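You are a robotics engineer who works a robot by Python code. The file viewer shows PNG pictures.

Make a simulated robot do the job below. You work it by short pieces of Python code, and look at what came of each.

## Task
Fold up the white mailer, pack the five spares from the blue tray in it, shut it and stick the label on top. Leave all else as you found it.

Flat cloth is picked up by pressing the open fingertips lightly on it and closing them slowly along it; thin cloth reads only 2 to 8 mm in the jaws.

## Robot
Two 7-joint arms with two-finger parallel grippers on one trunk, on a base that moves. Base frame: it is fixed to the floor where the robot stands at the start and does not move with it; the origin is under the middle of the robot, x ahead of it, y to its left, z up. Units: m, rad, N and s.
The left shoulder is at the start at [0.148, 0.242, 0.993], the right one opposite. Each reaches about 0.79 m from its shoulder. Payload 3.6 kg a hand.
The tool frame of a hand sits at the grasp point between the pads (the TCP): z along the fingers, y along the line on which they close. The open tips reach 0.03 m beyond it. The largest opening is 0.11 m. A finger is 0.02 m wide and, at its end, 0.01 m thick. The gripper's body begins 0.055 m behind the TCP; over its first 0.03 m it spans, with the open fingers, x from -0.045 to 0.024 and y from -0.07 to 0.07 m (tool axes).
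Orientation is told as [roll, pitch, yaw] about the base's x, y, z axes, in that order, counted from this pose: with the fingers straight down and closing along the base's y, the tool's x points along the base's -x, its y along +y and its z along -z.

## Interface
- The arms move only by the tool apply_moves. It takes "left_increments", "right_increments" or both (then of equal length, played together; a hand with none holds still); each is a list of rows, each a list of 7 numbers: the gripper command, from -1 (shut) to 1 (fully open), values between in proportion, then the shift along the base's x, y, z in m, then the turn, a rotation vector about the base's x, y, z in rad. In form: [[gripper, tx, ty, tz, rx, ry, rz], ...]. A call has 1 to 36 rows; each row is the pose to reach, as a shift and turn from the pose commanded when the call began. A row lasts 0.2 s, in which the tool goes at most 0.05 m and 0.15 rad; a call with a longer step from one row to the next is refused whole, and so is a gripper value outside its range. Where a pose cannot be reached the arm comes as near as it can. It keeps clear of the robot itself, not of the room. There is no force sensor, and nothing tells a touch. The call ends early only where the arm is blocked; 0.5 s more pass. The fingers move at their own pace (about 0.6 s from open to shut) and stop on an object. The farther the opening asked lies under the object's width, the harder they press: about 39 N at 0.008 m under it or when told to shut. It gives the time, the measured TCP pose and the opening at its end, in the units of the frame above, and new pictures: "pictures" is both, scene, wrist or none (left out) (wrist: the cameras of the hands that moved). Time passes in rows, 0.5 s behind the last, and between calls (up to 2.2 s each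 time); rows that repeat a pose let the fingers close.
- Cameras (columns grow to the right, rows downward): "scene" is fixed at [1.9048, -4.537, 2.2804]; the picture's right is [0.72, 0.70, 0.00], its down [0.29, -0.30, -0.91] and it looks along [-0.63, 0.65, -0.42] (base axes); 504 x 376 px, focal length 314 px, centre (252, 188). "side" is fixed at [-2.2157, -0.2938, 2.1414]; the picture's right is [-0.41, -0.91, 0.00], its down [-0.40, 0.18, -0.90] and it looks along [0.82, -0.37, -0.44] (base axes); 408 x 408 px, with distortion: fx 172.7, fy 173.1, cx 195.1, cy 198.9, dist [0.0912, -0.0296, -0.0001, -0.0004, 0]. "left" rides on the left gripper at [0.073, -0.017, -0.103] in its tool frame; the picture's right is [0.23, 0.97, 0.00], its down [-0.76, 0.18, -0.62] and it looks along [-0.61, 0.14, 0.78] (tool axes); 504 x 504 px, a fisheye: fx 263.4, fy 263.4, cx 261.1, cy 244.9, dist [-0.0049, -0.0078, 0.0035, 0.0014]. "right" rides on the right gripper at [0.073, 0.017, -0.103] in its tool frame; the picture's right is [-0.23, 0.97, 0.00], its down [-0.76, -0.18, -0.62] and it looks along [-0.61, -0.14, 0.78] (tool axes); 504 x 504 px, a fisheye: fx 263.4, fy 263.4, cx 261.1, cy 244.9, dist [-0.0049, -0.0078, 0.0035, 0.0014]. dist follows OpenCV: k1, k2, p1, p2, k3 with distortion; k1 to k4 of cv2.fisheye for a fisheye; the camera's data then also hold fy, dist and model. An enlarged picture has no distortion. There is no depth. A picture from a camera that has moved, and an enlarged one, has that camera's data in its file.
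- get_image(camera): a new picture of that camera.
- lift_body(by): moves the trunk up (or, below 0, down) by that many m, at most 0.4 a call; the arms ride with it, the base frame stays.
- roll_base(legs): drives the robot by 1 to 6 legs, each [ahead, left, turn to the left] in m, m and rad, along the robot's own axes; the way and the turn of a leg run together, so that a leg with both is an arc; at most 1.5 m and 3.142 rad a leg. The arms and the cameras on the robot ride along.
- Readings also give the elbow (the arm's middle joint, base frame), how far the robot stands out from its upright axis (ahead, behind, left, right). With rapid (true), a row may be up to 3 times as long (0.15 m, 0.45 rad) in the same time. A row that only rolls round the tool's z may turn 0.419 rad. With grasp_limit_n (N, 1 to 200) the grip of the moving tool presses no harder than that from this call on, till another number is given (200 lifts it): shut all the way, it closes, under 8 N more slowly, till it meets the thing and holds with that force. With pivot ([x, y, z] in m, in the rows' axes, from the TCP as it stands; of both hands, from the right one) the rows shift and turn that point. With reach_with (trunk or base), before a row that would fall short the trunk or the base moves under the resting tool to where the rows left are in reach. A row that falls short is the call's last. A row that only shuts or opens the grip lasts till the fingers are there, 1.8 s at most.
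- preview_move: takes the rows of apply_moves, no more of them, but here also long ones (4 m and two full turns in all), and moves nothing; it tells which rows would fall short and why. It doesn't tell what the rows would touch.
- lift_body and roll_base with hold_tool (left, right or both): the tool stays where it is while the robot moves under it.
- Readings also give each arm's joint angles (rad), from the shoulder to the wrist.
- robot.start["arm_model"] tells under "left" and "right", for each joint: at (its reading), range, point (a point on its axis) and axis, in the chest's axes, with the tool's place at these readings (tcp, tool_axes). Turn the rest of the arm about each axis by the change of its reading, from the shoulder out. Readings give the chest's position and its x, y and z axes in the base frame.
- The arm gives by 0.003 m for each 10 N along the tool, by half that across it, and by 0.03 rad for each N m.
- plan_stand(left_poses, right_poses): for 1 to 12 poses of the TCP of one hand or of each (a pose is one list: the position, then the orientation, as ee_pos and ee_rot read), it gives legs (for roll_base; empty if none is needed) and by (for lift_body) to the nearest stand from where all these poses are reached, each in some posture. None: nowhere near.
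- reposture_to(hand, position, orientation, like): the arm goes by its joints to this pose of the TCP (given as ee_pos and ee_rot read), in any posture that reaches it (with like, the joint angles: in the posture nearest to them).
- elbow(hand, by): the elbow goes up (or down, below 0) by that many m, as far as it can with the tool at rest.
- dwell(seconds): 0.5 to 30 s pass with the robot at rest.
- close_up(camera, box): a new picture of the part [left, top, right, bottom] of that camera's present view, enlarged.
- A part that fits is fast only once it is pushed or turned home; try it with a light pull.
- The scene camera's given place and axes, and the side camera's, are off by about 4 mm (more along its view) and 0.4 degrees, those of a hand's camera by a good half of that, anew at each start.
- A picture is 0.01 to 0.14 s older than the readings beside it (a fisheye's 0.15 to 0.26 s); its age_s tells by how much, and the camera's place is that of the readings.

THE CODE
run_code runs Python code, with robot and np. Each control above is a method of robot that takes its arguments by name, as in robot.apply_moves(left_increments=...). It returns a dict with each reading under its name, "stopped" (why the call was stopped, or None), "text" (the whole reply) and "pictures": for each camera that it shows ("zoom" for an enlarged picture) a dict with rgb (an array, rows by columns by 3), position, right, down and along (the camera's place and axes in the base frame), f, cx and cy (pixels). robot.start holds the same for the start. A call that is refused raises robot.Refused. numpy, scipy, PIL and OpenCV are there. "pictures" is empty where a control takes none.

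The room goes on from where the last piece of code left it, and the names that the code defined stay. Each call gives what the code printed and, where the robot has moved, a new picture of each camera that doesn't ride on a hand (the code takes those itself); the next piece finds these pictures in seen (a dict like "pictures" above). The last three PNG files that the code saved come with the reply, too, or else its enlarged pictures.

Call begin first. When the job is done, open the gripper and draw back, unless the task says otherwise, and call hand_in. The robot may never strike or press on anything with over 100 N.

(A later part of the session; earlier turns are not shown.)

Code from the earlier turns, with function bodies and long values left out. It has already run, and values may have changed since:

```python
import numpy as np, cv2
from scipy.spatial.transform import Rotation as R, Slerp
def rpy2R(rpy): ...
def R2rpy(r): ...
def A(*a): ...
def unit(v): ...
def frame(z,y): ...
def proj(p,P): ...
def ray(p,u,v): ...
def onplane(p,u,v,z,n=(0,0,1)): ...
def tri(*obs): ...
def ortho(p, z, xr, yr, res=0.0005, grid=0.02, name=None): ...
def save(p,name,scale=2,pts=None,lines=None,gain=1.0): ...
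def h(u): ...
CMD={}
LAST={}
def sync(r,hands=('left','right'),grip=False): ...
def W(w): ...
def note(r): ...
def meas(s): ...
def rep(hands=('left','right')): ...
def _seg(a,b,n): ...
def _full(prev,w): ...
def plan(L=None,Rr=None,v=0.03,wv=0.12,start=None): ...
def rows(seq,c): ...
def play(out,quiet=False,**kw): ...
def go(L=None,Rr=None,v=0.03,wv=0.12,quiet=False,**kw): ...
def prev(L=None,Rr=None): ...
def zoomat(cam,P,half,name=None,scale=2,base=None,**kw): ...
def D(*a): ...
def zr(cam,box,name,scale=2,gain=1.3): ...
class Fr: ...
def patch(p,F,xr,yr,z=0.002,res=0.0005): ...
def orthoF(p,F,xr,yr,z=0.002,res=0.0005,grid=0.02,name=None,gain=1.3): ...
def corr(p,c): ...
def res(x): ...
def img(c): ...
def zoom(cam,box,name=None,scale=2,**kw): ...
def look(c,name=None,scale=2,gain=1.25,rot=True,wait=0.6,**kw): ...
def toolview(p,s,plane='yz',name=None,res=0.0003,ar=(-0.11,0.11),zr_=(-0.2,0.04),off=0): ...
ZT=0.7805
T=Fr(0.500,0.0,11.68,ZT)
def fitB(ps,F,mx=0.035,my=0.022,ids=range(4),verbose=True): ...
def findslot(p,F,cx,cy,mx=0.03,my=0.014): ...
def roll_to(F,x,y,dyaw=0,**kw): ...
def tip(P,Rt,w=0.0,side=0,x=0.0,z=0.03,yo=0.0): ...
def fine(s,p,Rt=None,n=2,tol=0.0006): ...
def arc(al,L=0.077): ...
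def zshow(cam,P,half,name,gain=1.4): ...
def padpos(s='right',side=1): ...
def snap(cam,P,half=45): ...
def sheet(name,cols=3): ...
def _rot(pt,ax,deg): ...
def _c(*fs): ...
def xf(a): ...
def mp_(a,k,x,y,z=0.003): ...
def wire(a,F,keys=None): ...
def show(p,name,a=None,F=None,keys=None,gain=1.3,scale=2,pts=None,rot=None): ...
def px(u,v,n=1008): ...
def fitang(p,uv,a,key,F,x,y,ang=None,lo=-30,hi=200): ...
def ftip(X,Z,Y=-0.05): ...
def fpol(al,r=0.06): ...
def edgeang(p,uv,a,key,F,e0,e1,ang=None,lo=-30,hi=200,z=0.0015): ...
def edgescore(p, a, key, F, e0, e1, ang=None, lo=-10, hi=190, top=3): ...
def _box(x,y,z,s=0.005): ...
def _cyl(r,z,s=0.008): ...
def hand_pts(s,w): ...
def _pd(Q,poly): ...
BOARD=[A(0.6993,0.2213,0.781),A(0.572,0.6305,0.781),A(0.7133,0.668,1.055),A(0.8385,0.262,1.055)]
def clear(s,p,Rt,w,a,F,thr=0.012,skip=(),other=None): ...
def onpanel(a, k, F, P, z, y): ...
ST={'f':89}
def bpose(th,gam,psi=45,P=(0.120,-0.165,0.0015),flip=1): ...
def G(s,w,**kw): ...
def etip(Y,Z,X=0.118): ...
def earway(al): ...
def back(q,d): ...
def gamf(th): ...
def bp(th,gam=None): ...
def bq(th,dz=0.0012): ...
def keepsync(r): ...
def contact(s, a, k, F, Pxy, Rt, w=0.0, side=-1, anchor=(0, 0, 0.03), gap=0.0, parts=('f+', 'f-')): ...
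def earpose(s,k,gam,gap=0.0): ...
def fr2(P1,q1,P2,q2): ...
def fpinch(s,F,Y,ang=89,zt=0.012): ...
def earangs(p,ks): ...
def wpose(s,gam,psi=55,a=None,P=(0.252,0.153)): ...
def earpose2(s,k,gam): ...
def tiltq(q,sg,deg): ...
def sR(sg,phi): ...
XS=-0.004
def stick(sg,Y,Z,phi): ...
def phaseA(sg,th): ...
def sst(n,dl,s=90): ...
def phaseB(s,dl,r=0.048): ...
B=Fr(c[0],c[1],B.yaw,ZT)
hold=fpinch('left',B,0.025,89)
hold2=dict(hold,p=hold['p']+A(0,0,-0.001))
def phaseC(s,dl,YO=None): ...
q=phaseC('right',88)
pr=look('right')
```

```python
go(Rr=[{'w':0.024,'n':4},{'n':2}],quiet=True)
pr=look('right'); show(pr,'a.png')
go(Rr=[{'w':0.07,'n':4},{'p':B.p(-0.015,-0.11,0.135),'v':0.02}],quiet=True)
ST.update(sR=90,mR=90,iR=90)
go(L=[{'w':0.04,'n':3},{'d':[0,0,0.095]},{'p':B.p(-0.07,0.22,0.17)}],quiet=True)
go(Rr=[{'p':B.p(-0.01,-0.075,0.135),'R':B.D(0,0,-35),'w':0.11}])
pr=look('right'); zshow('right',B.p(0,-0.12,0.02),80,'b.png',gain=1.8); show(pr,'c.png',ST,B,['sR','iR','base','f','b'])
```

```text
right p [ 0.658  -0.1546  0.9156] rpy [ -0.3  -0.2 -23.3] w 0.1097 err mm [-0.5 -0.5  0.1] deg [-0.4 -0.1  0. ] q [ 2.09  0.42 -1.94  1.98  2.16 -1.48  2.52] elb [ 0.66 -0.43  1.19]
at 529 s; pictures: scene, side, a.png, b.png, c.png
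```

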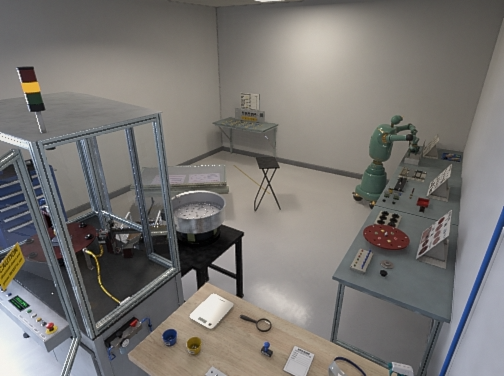

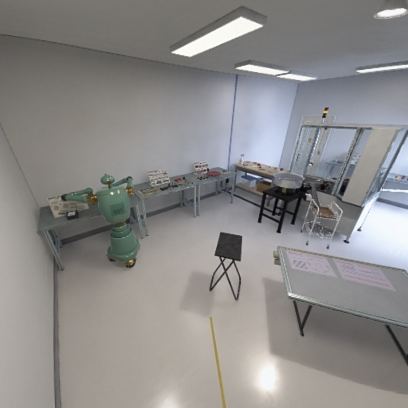

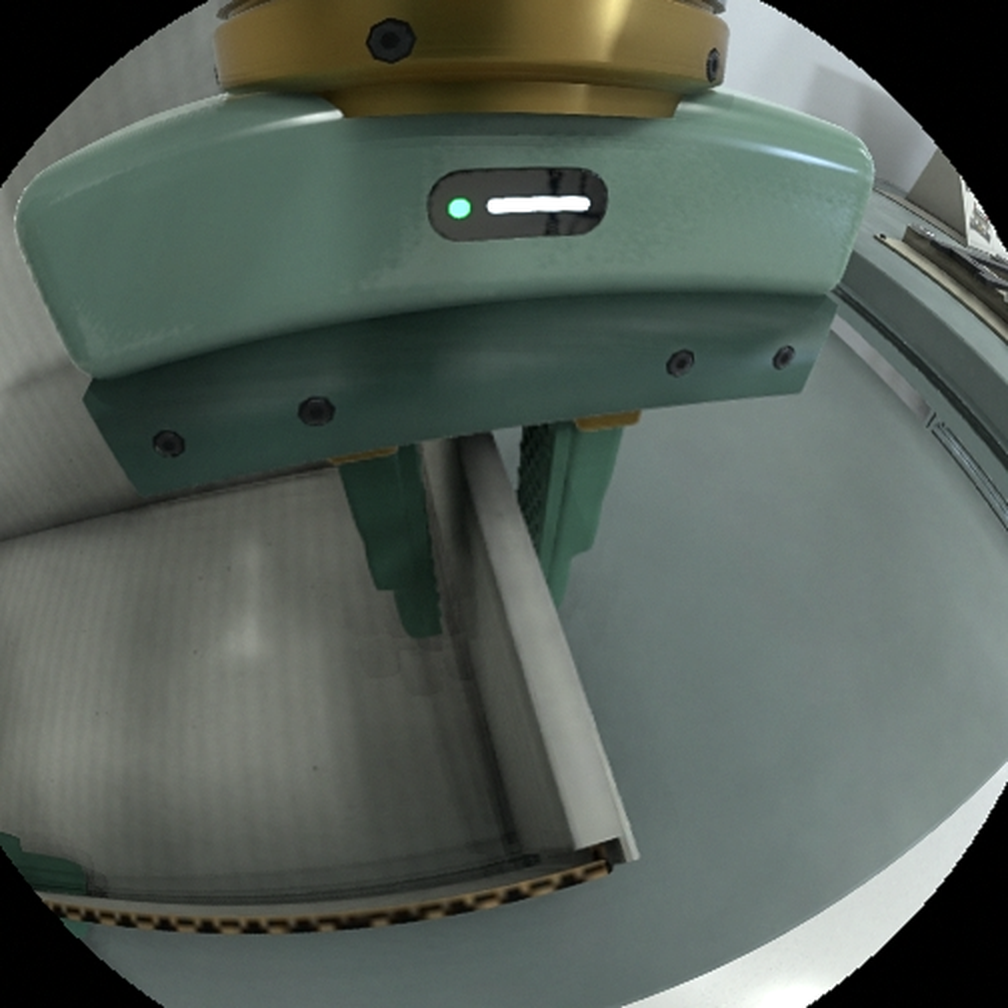

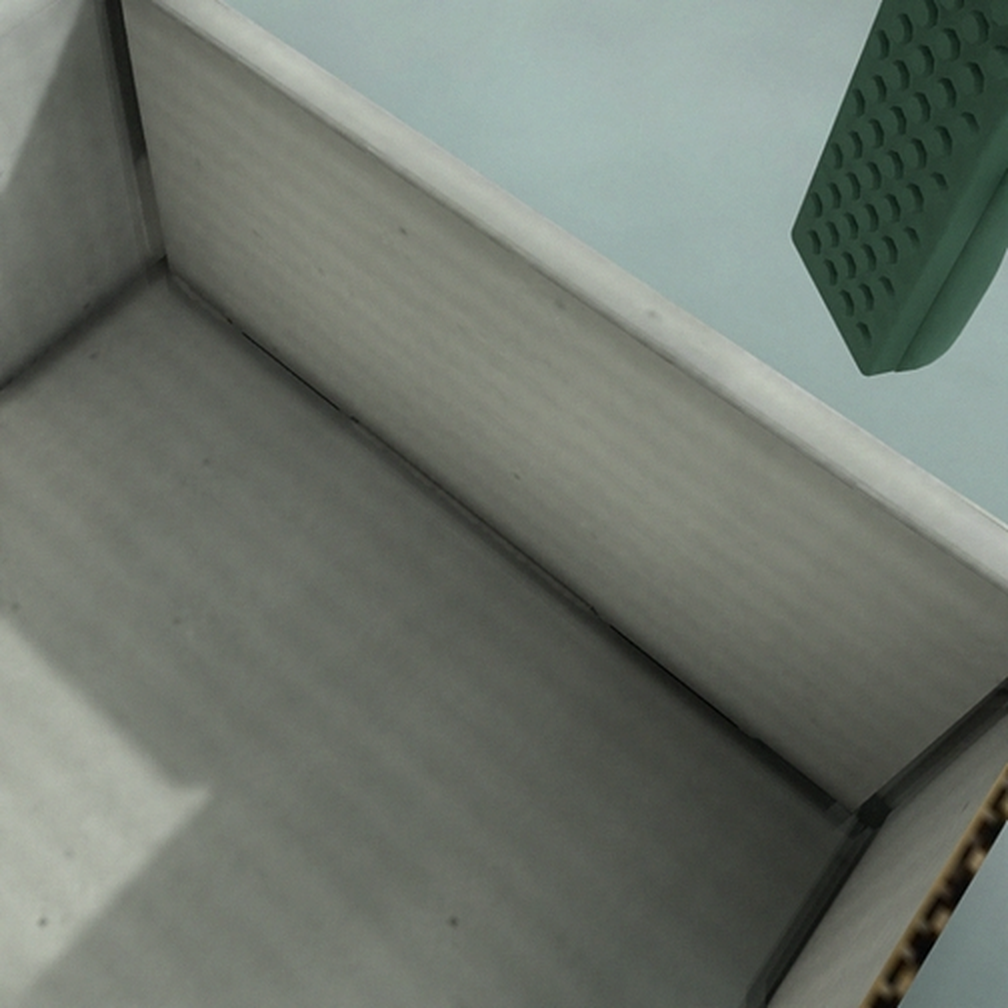

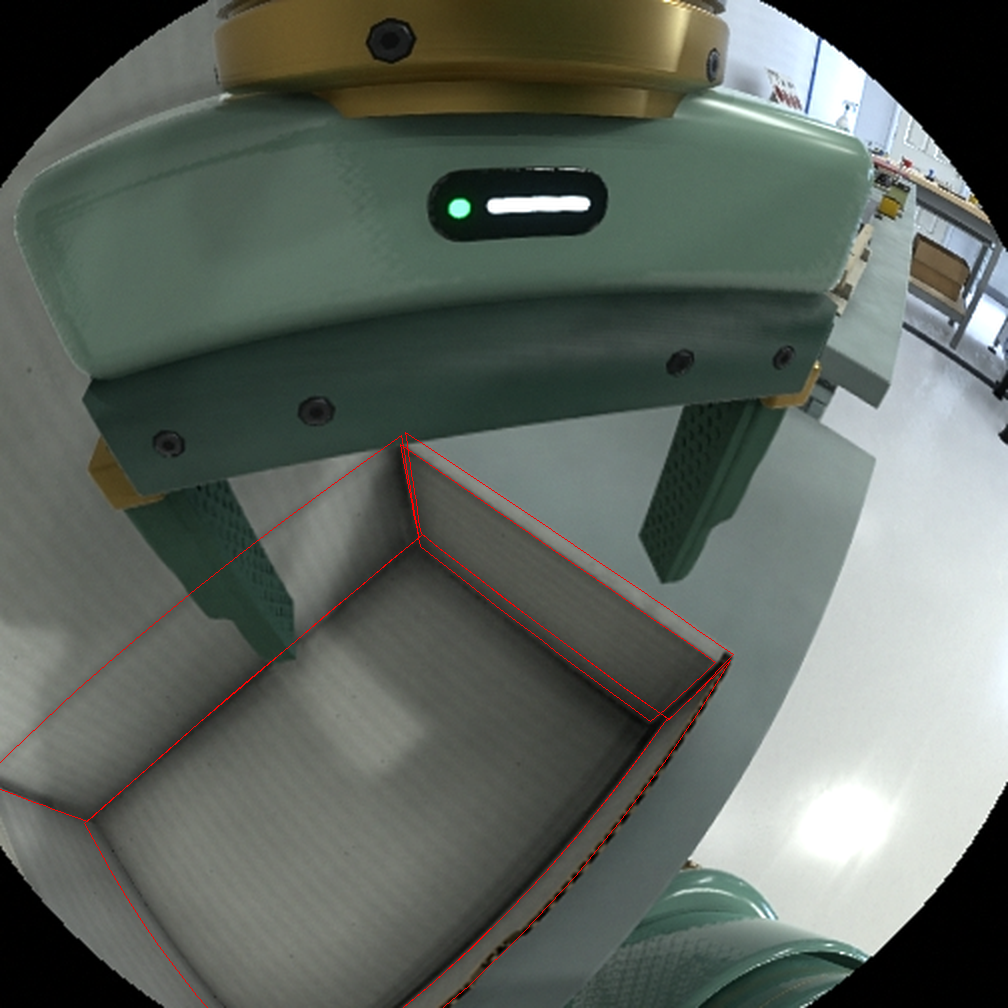

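```python
qv={'p':CMD['right']['p'].copy(),'R':CMD['right']['R'],'w':0.11}
zshow('right',B.p(-0.044,-0.119,0.004),28,'a.png',gain=2.2)
go(Rr=[{'p':B.p(-0.003,-0.114,0.135),'R':B.D(0,0,90),'w':0.07},{'p':B.p(-0.003,-0.114,0.116),'v':0.01}],quiet=True)
for z in (0.113,0.111,0.109,0.107):
    go(Rr={'p':B.p(-0.003,-0.114,z)},quiet=True); note(robot.dwell(seconds=0.5)); print(z,B.inv(meas('right')[0]),np.degrees(LAST['right_ee_rot']).round(1))
pr=look('right'); show(pr,'c.png')
go(Rr=[{'d':[0,0,0.03]},qv],quiet=True); note(robot.dwell(seconds=0.7))
zshow('right',B.p(-0.044,-0.119,0.004),28,'b.png',gain=2.2);
```

```text
0.113 [-0.0035 -0.1142  0.1139] [  0.3  -0.2 101.9]
0.111 [-0.0029 -0.1148  0.1122] [  0.3  -0.2 101.9]
0.109 [-0.0029 -0.1135  0.1107] [  0.2  -0.3 101.9]
0.107 [-0.0029 -0.1134  0.1104] [  0.2  -0.2 101.9]
at 543 s; pictures: scene, side, a.png, c.png, b.png
```

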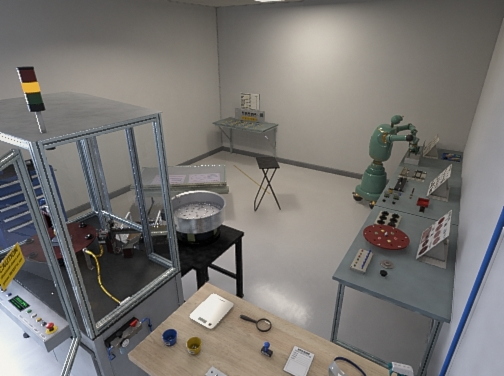

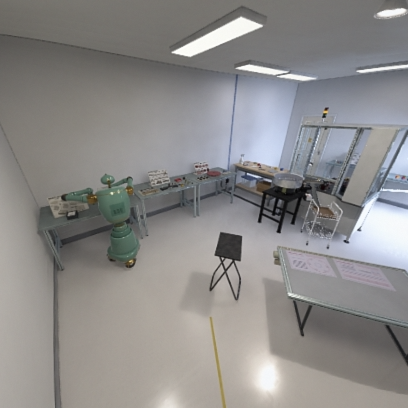

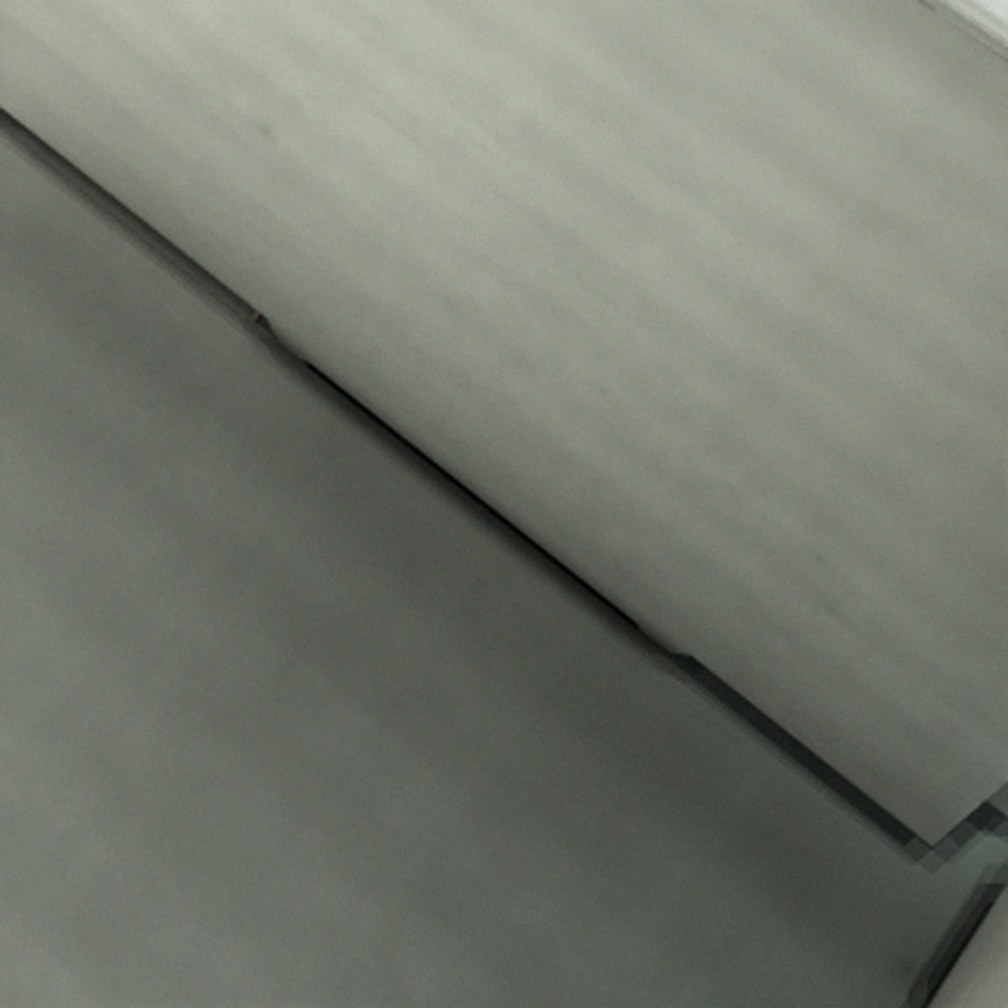

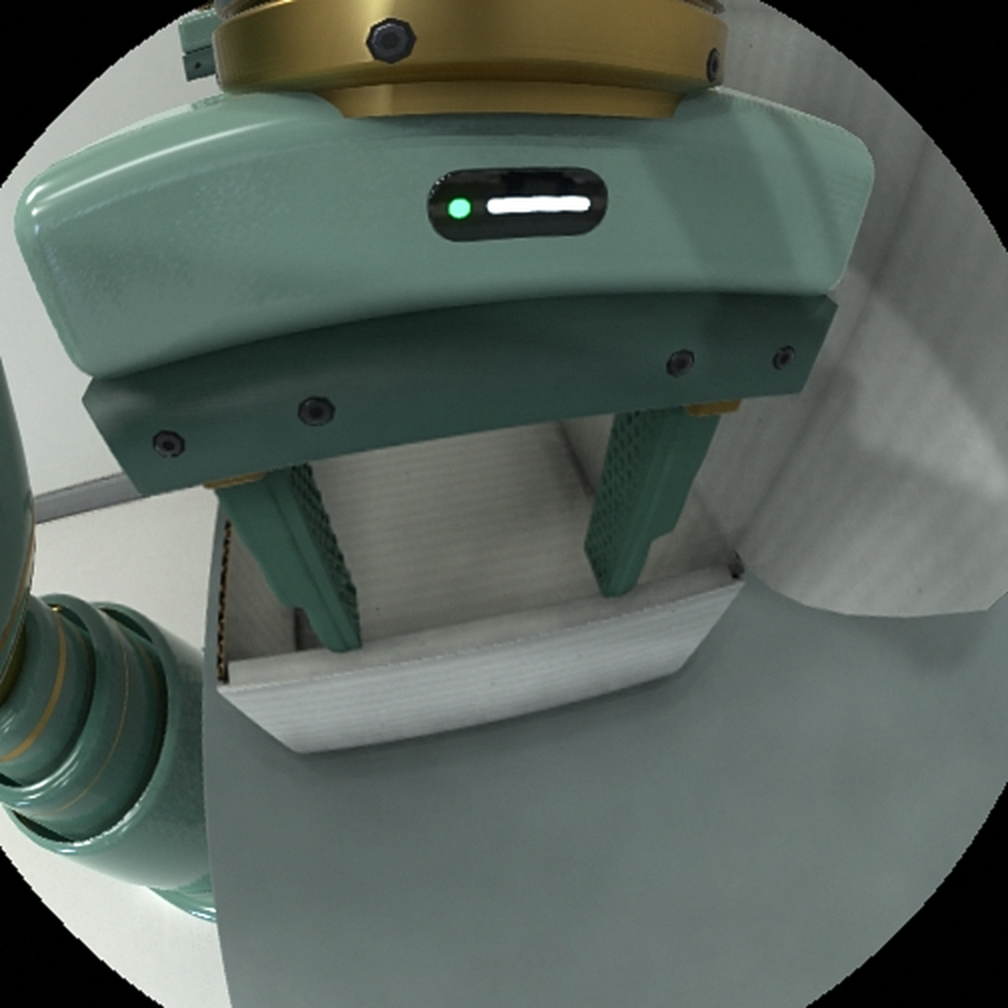

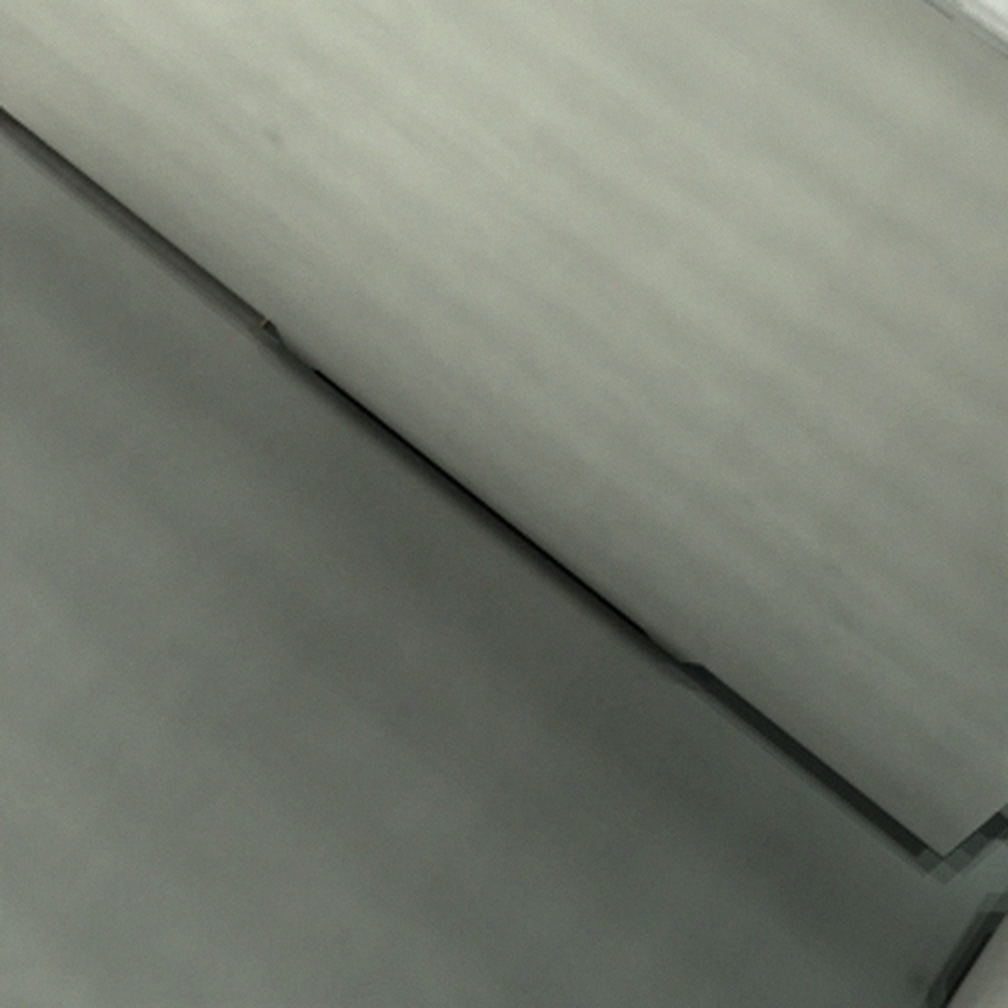

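```python
zshow('right',B.p(0.044,-0.119,0.004),24,'c.png',gain=2.2)
go(Rr={'p':B.p(-0.07,-0.24,0.17),'R':B.D(0,0,30)},quiet=True)
go(L=[{'p':B.p(-0.03,0.13,0.15),'R':B.D(0,0,0),'w':0.11},{'p':B.p(-0.01,0.075,0.135),'R':B.D(0,0,35)}]); note(robot.dwell(seconds=0.7))
zshow('left',B.p(-0.044,0.119,0.004),28,'a.png',gain=2.2); zshow('left',B.p(0.044,0.119,0.004),24,'b.png',gain=2.2);
```

```text
left p [ 0.6284 -0.0077  0.916 ] rpy [ 0.2 -0.2 46.7] w 0.1097 err mm [ 0.3 -0.5  0.5] deg [0.2 0.  0. ] q [ 2.11  0.41 -1.97  1.98  2.17 -1.45  2.51] elb [0.52 0.24 1.2 ]
at 551 s; pictures: scene, side, c.png, a.png, b.png
```

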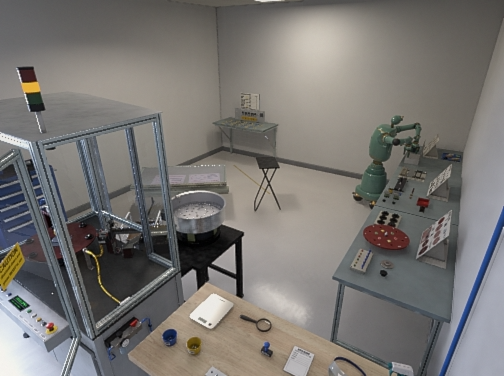

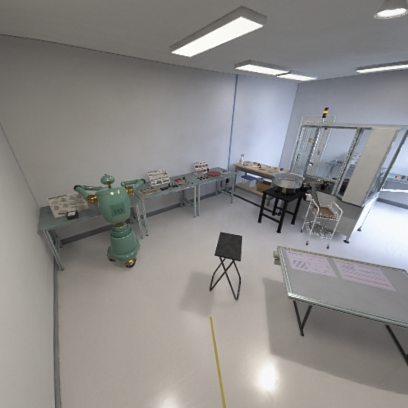

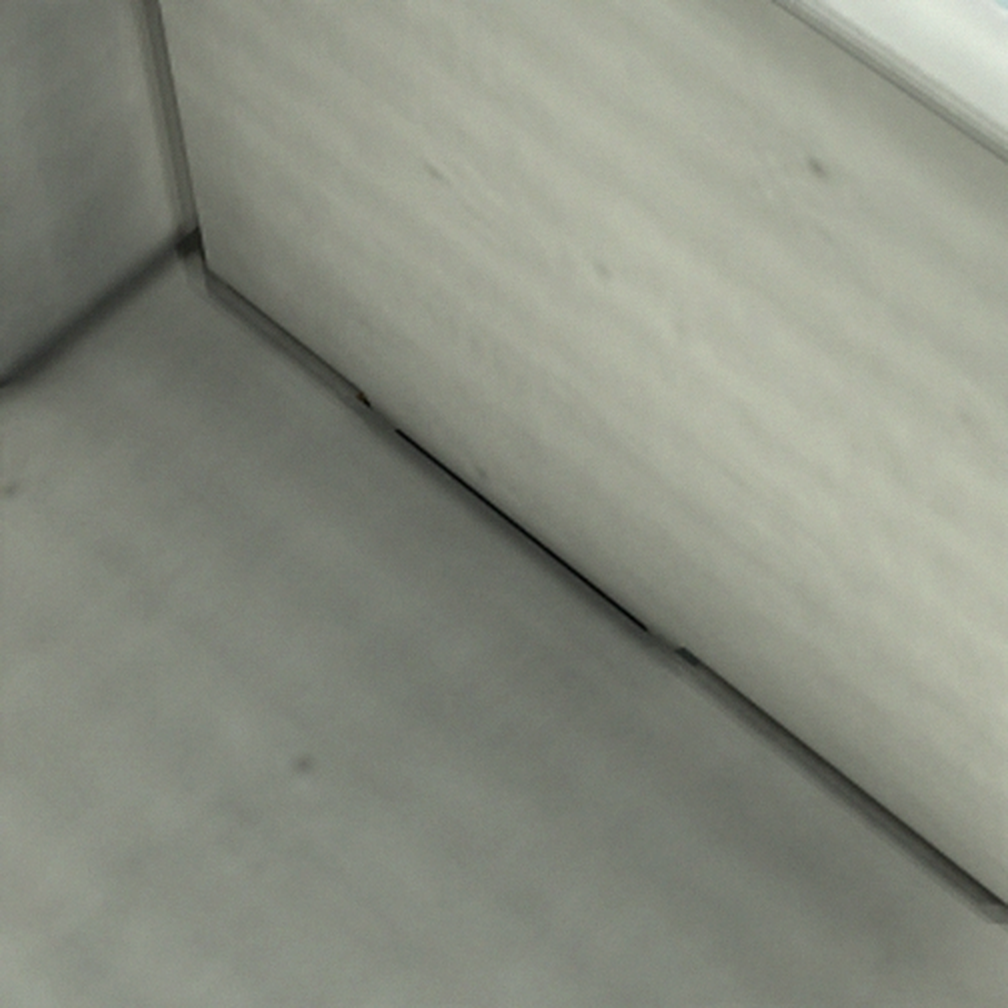

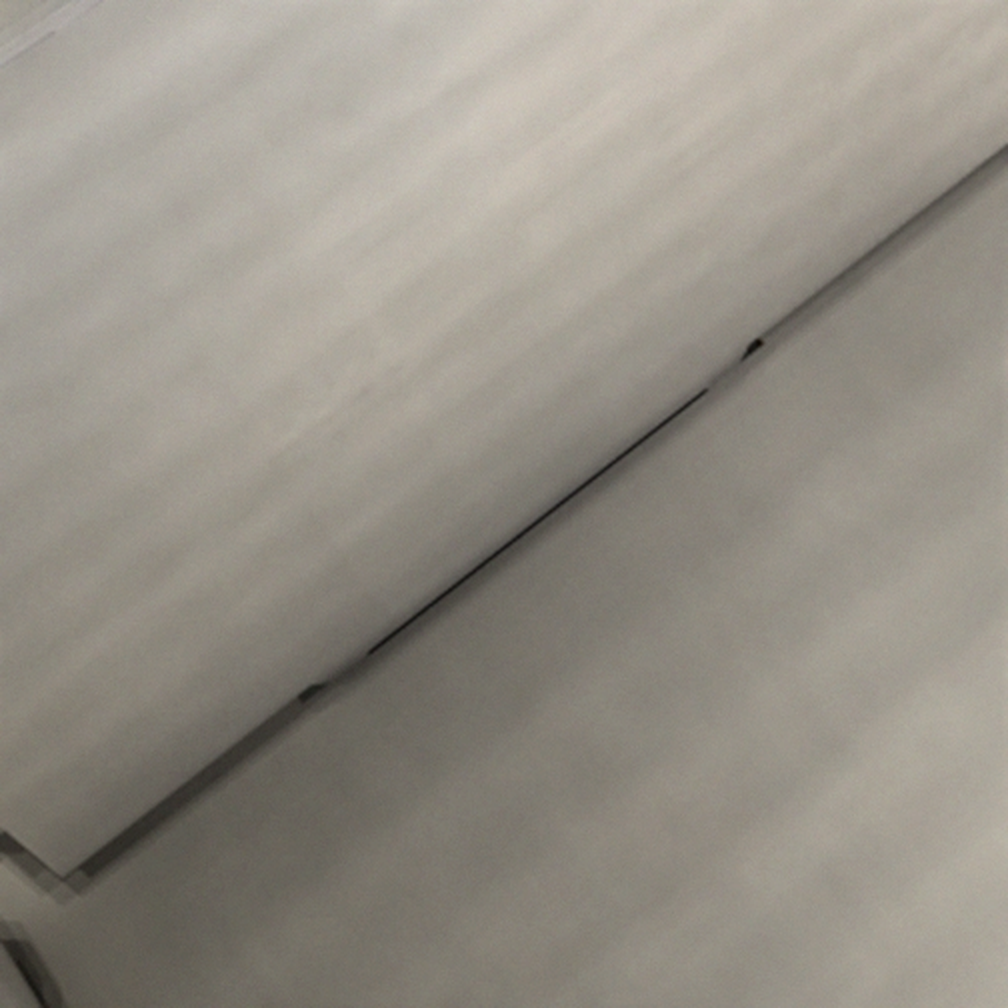

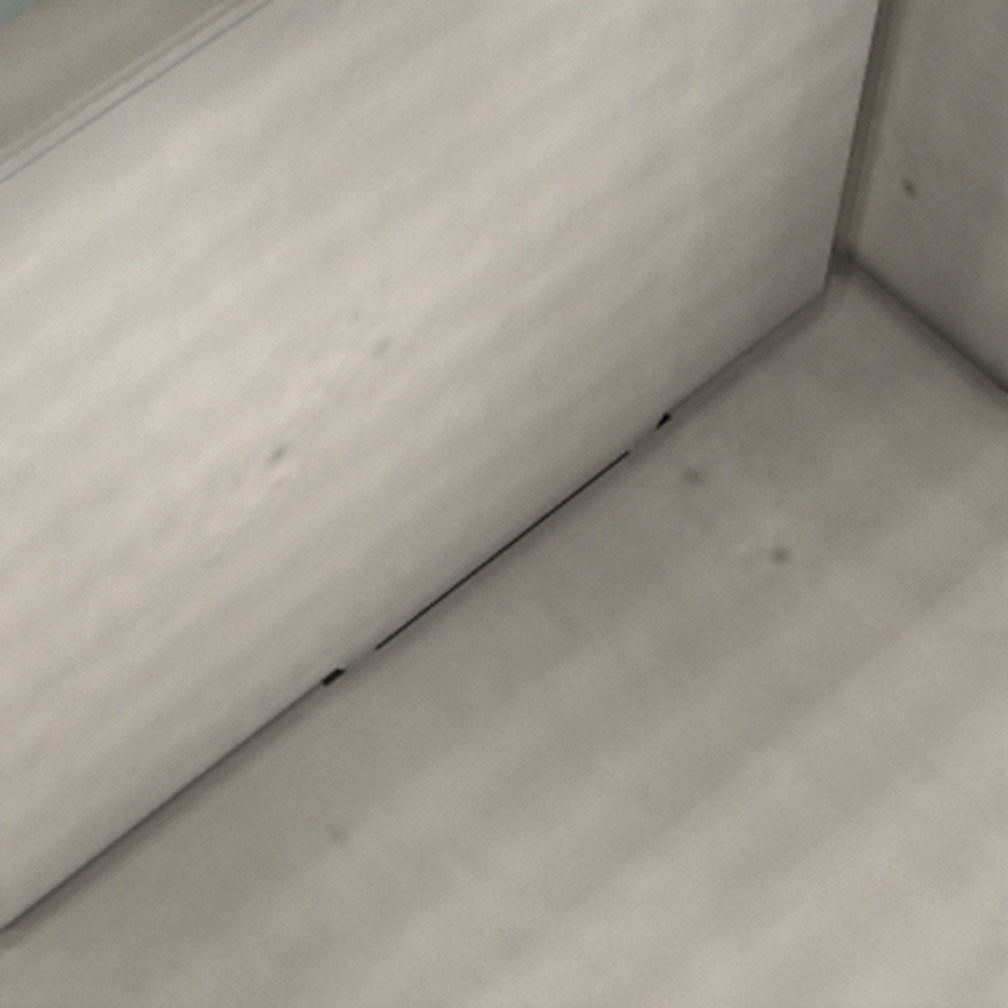

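```python
go(L={'p':B.p(-0.08,0.22,0.19),'R':B.D(0,0,0)},quiet=True)
go(Rr=[{'p':B.p(-0.083,-0.025,0.135),'R':B.D(0,0,90),'w':0.04}],quiet=True)
pr=look('right'); show(pr,'a.png',ST,B,['sR','iR','base','f','b'])
c=T.p(0.135,-0.32,0); BN=Fr(c[0],c[1],11.68,ZT)
prev(Rr=[fpinch('right',B,-0.025,90),fpinch('right',BN,-0.025,90)])
```

```text
every row is in reach
at 555 s; pictures: scene, side, a.png
```

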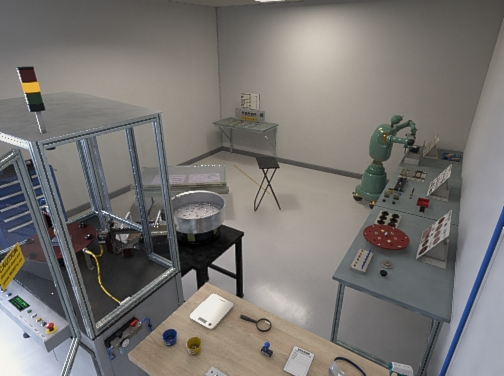

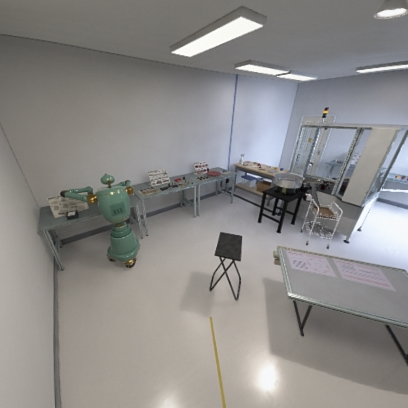

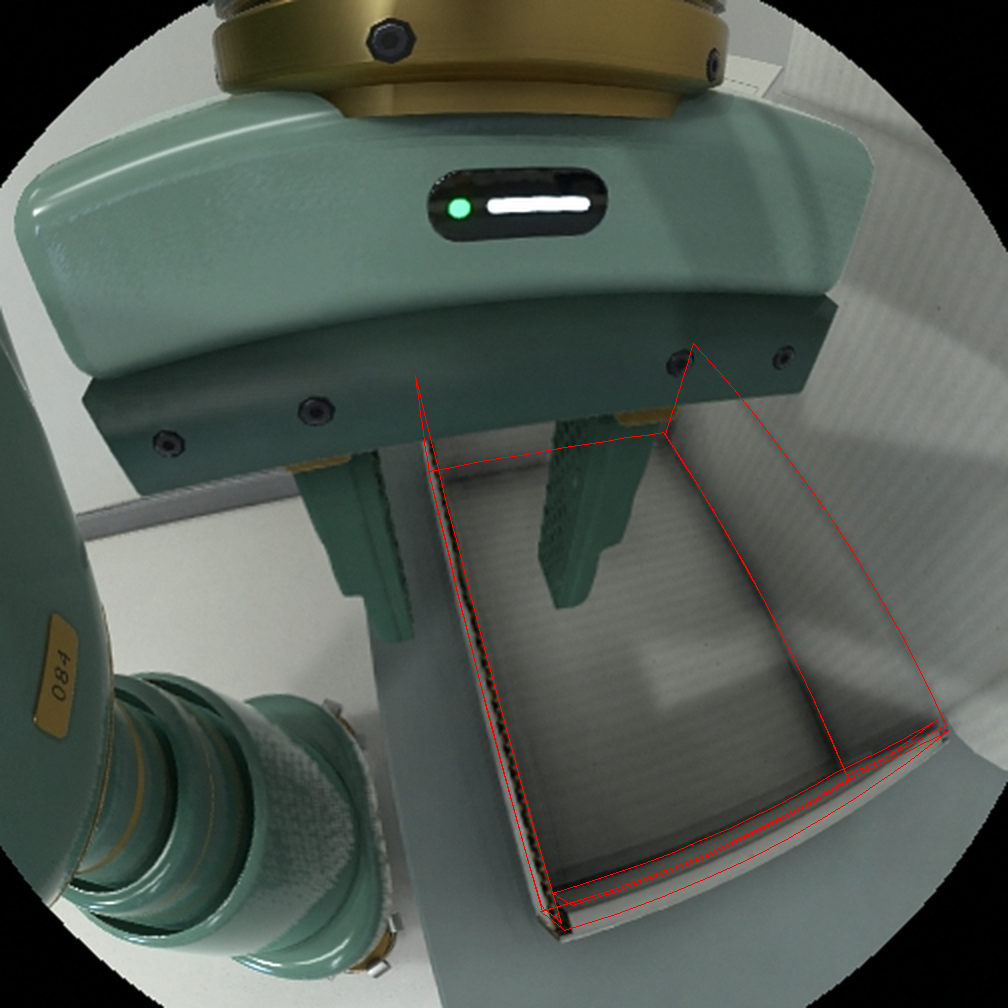

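```python
go(Rr=[fpinch('right',B,-0.025,90),{'g':-1,'n':4},{'n':2}],v=0.02,quiet=True)
go(Rr=fpinch('right',BN,-0.025,90),v=0.012); B=BN
go(Rr=[{'w':0.04,'n':3},{'d':[0,0,0.11]},{'p':T.p(-0.04,-0.52,0.22),'R':T.D(0,0,45)}])
lib5=r'''
AM=robot.start['arm_model']
def fk(s,q,cp=None,ca=None):
    m=AM[s]; cp=np.array(cp if cp is not None else LAST['chest position']); ca=np.array(ca if ca is not None else LAST['chest axes'])
    Rc=R.identity(); t=np.zeros(3); pts=[]
    for i in range(7):
        p=np.array(m['point'][i]); pts.append(Rc.apply(p)+t)
        r=R.from_rotvec(np.array(m['axis'][i])*(q[i]-m['at'][i]))
        t=Rc.apply(p-r.apply(p))+t; Rc=Rc*r
    pts.append(Rc.apply(m['tcp'])+t)
    return cp+np.array(pts)@ca, ca.T@Rc.as_matrix()@np.array(m['tool_axes']).T
def boardd(Pw):
    ex=unit(BOARD[1]-BOARD[0]); ey=BOARD[3]-BOARD[0]; ey=unit(ey-ex*(ey@ex)); Q=(np.atleast_2d(Pw)-BOARD[0])@np.c_[ex,ey,np.cross(ex,ey)]
    return _pd(Q,[(0,0),(430,0),(430,312),(0,312)])
def armclear(s,q=None):
    P,_=fk(s,q if q is not None else LAST[s+'_joint angles'])
    seg=np.vstack([np.linspace(P[i],P[j],15) for i,j in((1,3),(3,5),(5,6))])
    return round(float(boardd(seg).min())-0.045,3)
'''
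open('lib5.py','w').write(lib5); exec(lib5)
P,Rm=fk('left',LAST['left_joint angles']); print(P[[3,7]],LAST['left_elbow'],LAST['left_ee_pos'])
go(L={'p':T.p(0.02,0.03,0.22),'R':T.D(0,-10,0)})
roll_to(T,-0.23,-0.22)
prev(L=[{'p':T.p(0.30,0.0,0.26),'R':T.D(0,-25,30)},{'p':T.p(0.50,0.10,0.24),'R':T.D(0,-35,65)}]);
```

```text
right p [ 0.6196 -0.3269  0.8235] rpy [  0.4  -0.3 101.6] w 0.0024 err mm [-1.2  0.4  1. ] deg [ 0.3  0.5 -0. ] q [ 1.58  1.08 -1.75  2.35  1.75 -1.66  0.24] elb [ 0.58 -0.61  1.08]
right p [ 0.5669 -0.5194  1.0027] rpy [ 0.3 -0.3 56.8] w 0.0394 err mm [ 0.8 -2.1  2.2] deg [0.4 0.1 0.2] q [ 2.01  1.88 -1.42  2.46  2.7  -2.35  0.69] elb [ 0.35 -0.7   1.11]
[[0.379  0.3668 1.1928]
 [0.5276 0.1211 0.9706]] [0.3812, 0.3662, 1.1935] [0.5287, 0.1208, 0.9701]
STOPPED: None ['left hand out of reach, approached as far as the arm can: row 4 (row 4: joint 4 at its end (1 is at the shoulder); short by 0.02 m and 0.035 rad)', "left joints allow a turn about the tool's z of: [5.934, -1.222]"]
left p [0.5164 0.0526 0.995 ] rpy [-0.2 -7.4 11.8] w 0.1097 err mm [0. 0. 0.] deg [0. 0. 0.] q [ 2.34  0.78 -1.83  2.51  2.26 -1.62  2.15] elb [0.43 0.32 1.24]
robot [-0.2284 -0.2198] -0.0 T [-0.2284 -0.2198] None chest [0.3914, -0.2453, 1.1209]
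every row is in reach
at 570 s; pictures: scene, side
```

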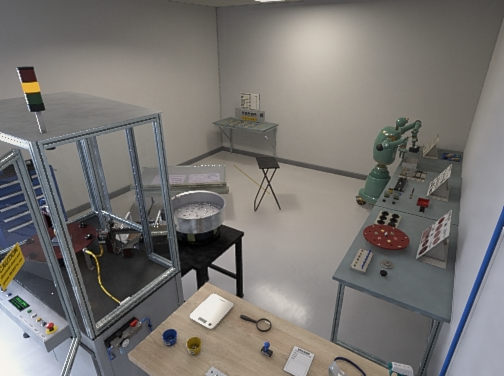

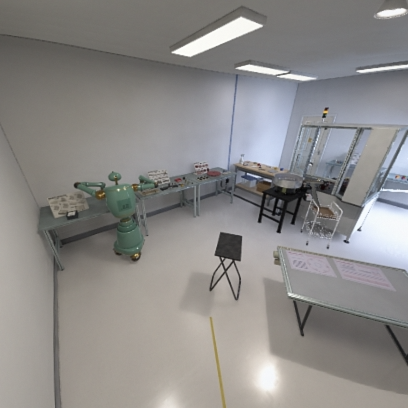

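```python
print(T.inv(meas('left')[0]))
go(L=[{'p':T.p(0.12,0.0,0.25)},{'p':T.p(0.30,0.0,0.26),'R':T.D(0,-25,30)}]); print(armclear('left'))
go(L=[{'p':T.p(0.50,0.10,0.24),'R':T.D(0,-35,65)}]); print(armclear('left'))
t1=look('left','a.png')
tz1=zshow('left',T.p(0.58,0.48,0.01),85,'b.png',gain=1.5)
```

```text
[ 0.1076 -0.0608  0.2132]
left p [0.7939 0.0609 1.0399] rpy [  0.2 -24.8  41.5] w 0.1097 err mm [ 0.1  0.2 -0.6] deg [ 0.   0.3 -0.1] q [ 2.35  0.71 -1.96  1.95  2.08 -1.78  2.26] elb [0.54 0.22 1.24]
0.234
left p [0.9685 0.2017 1.0224] rpy [  0.  -35.   76.7] w 0.1097 err mm [-0.9  2.5  1.9] deg [ 0. -0.  0.] q [ 2.    0.2  -2.    0.55  1.96 -1.78  2.02] elb [0.65 0.09 1.17]
0.15
at 575 s; pictures: scene, side, a.png, b.png
```

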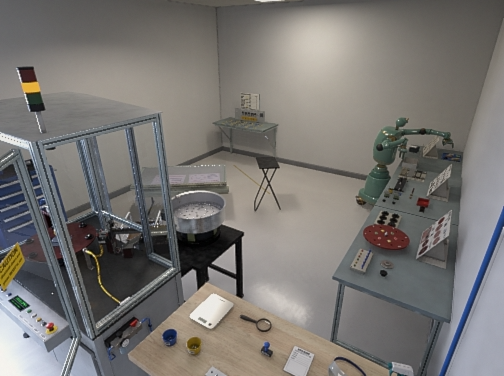

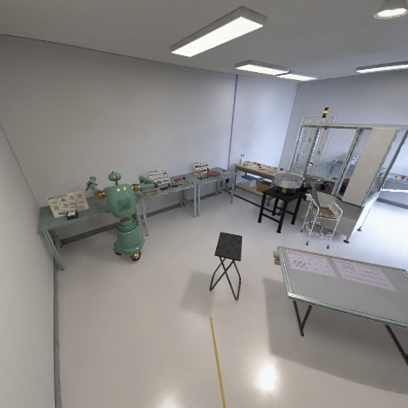

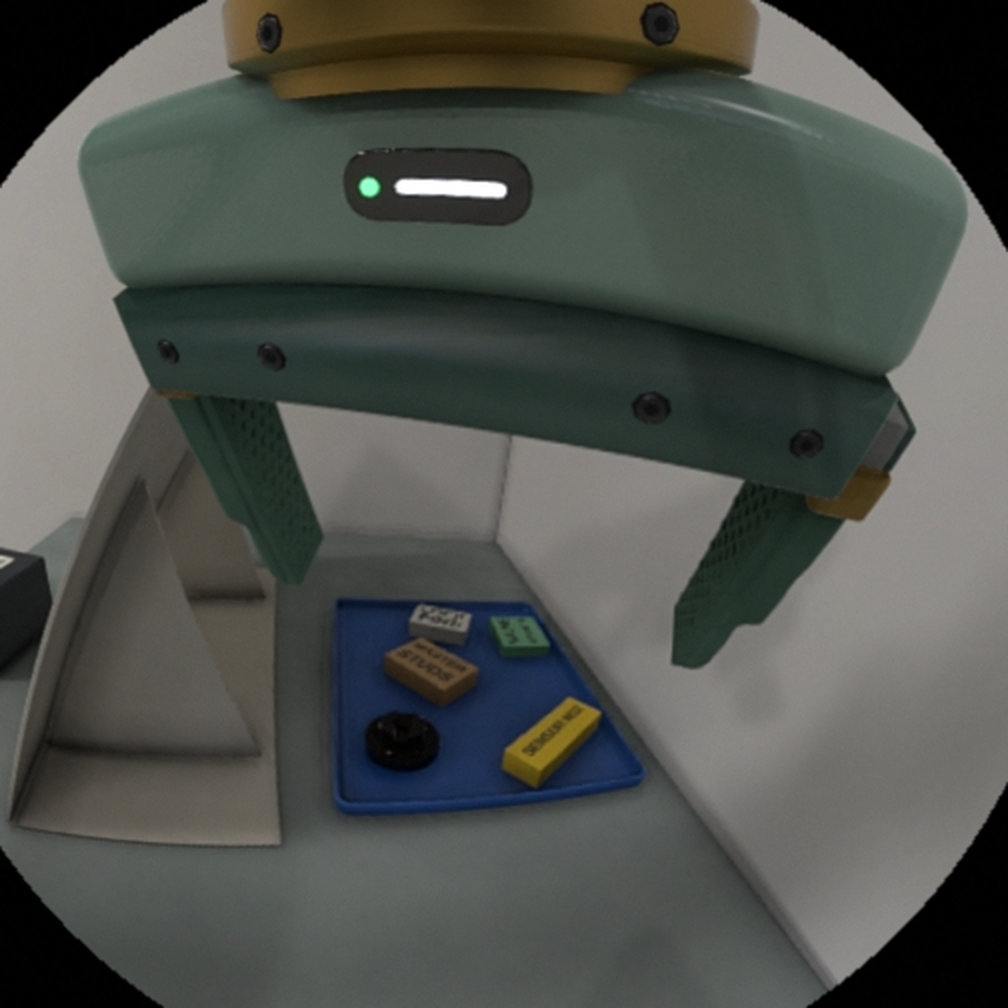

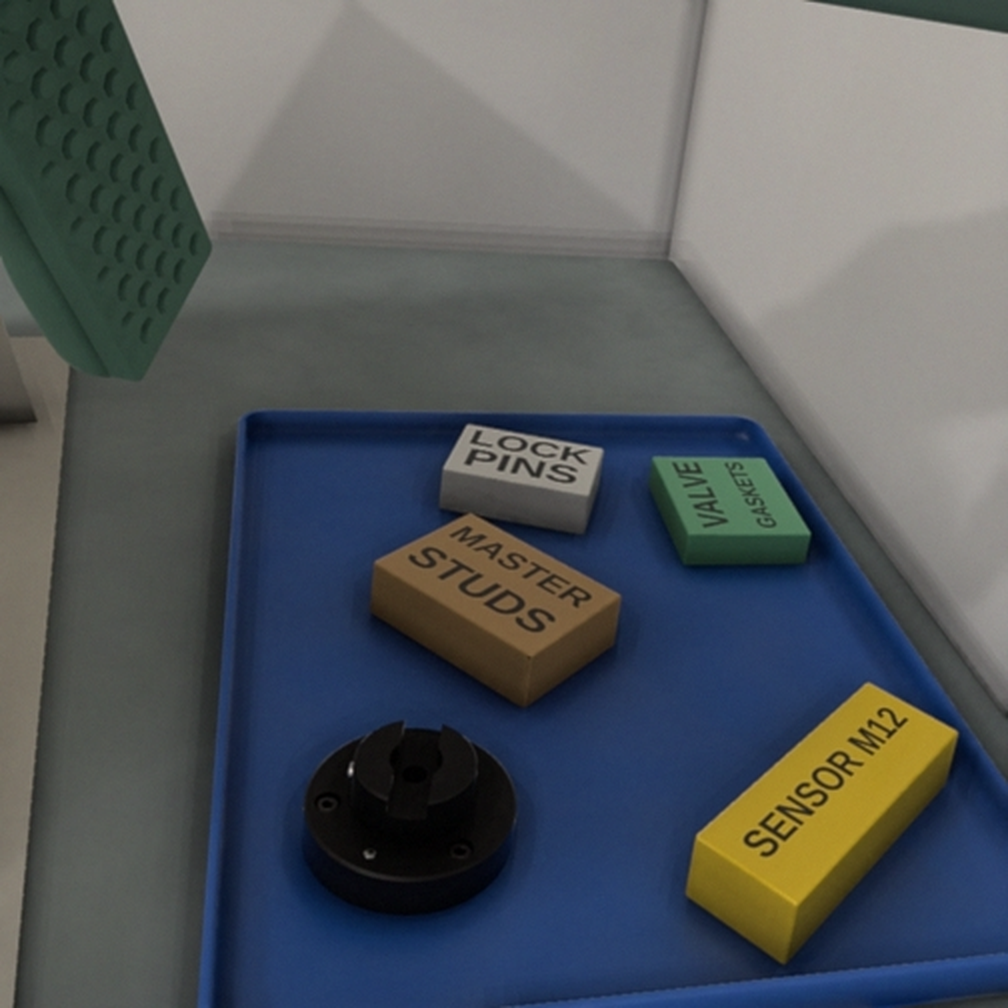

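```python
prev(L=[{'p':T.p(0.50,0.16,0.12),'R':T.D(0,-40,70)}])
go(L=[{'p':T.p(0.50,0.16,0.12),'R':T.D(0,-40,70)}]); print(armclear('left'), clear('left',*meas('left'),0.11,ST,B))
t2=look('left','a.png')
tz2=zshow('left',T.p(0.58,0.45,0.01),110,'b.png',gain=1.5)
orthoF(t1,T,(0.2,0.8),(0.1,0.75),z=0.012,res=0.00065,grid=0.05,name='c.png');
```

```text
every row is in reach
left p [0.9587 0.2583 0.9002] rpy [ -0.1 -40.1  81.5] w 0.1097 err mm [ 1.4  0.4 -0.3] deg [ 0.1 -0.1 -0.2] q [ 1.76  0.22 -2.05  0.44  1.74 -1.54  2.03] elb [0.65 0.1  1.1 ]
0.096 []
at 578 s; pictures: scene, side, a.png, b.png, c.png
```

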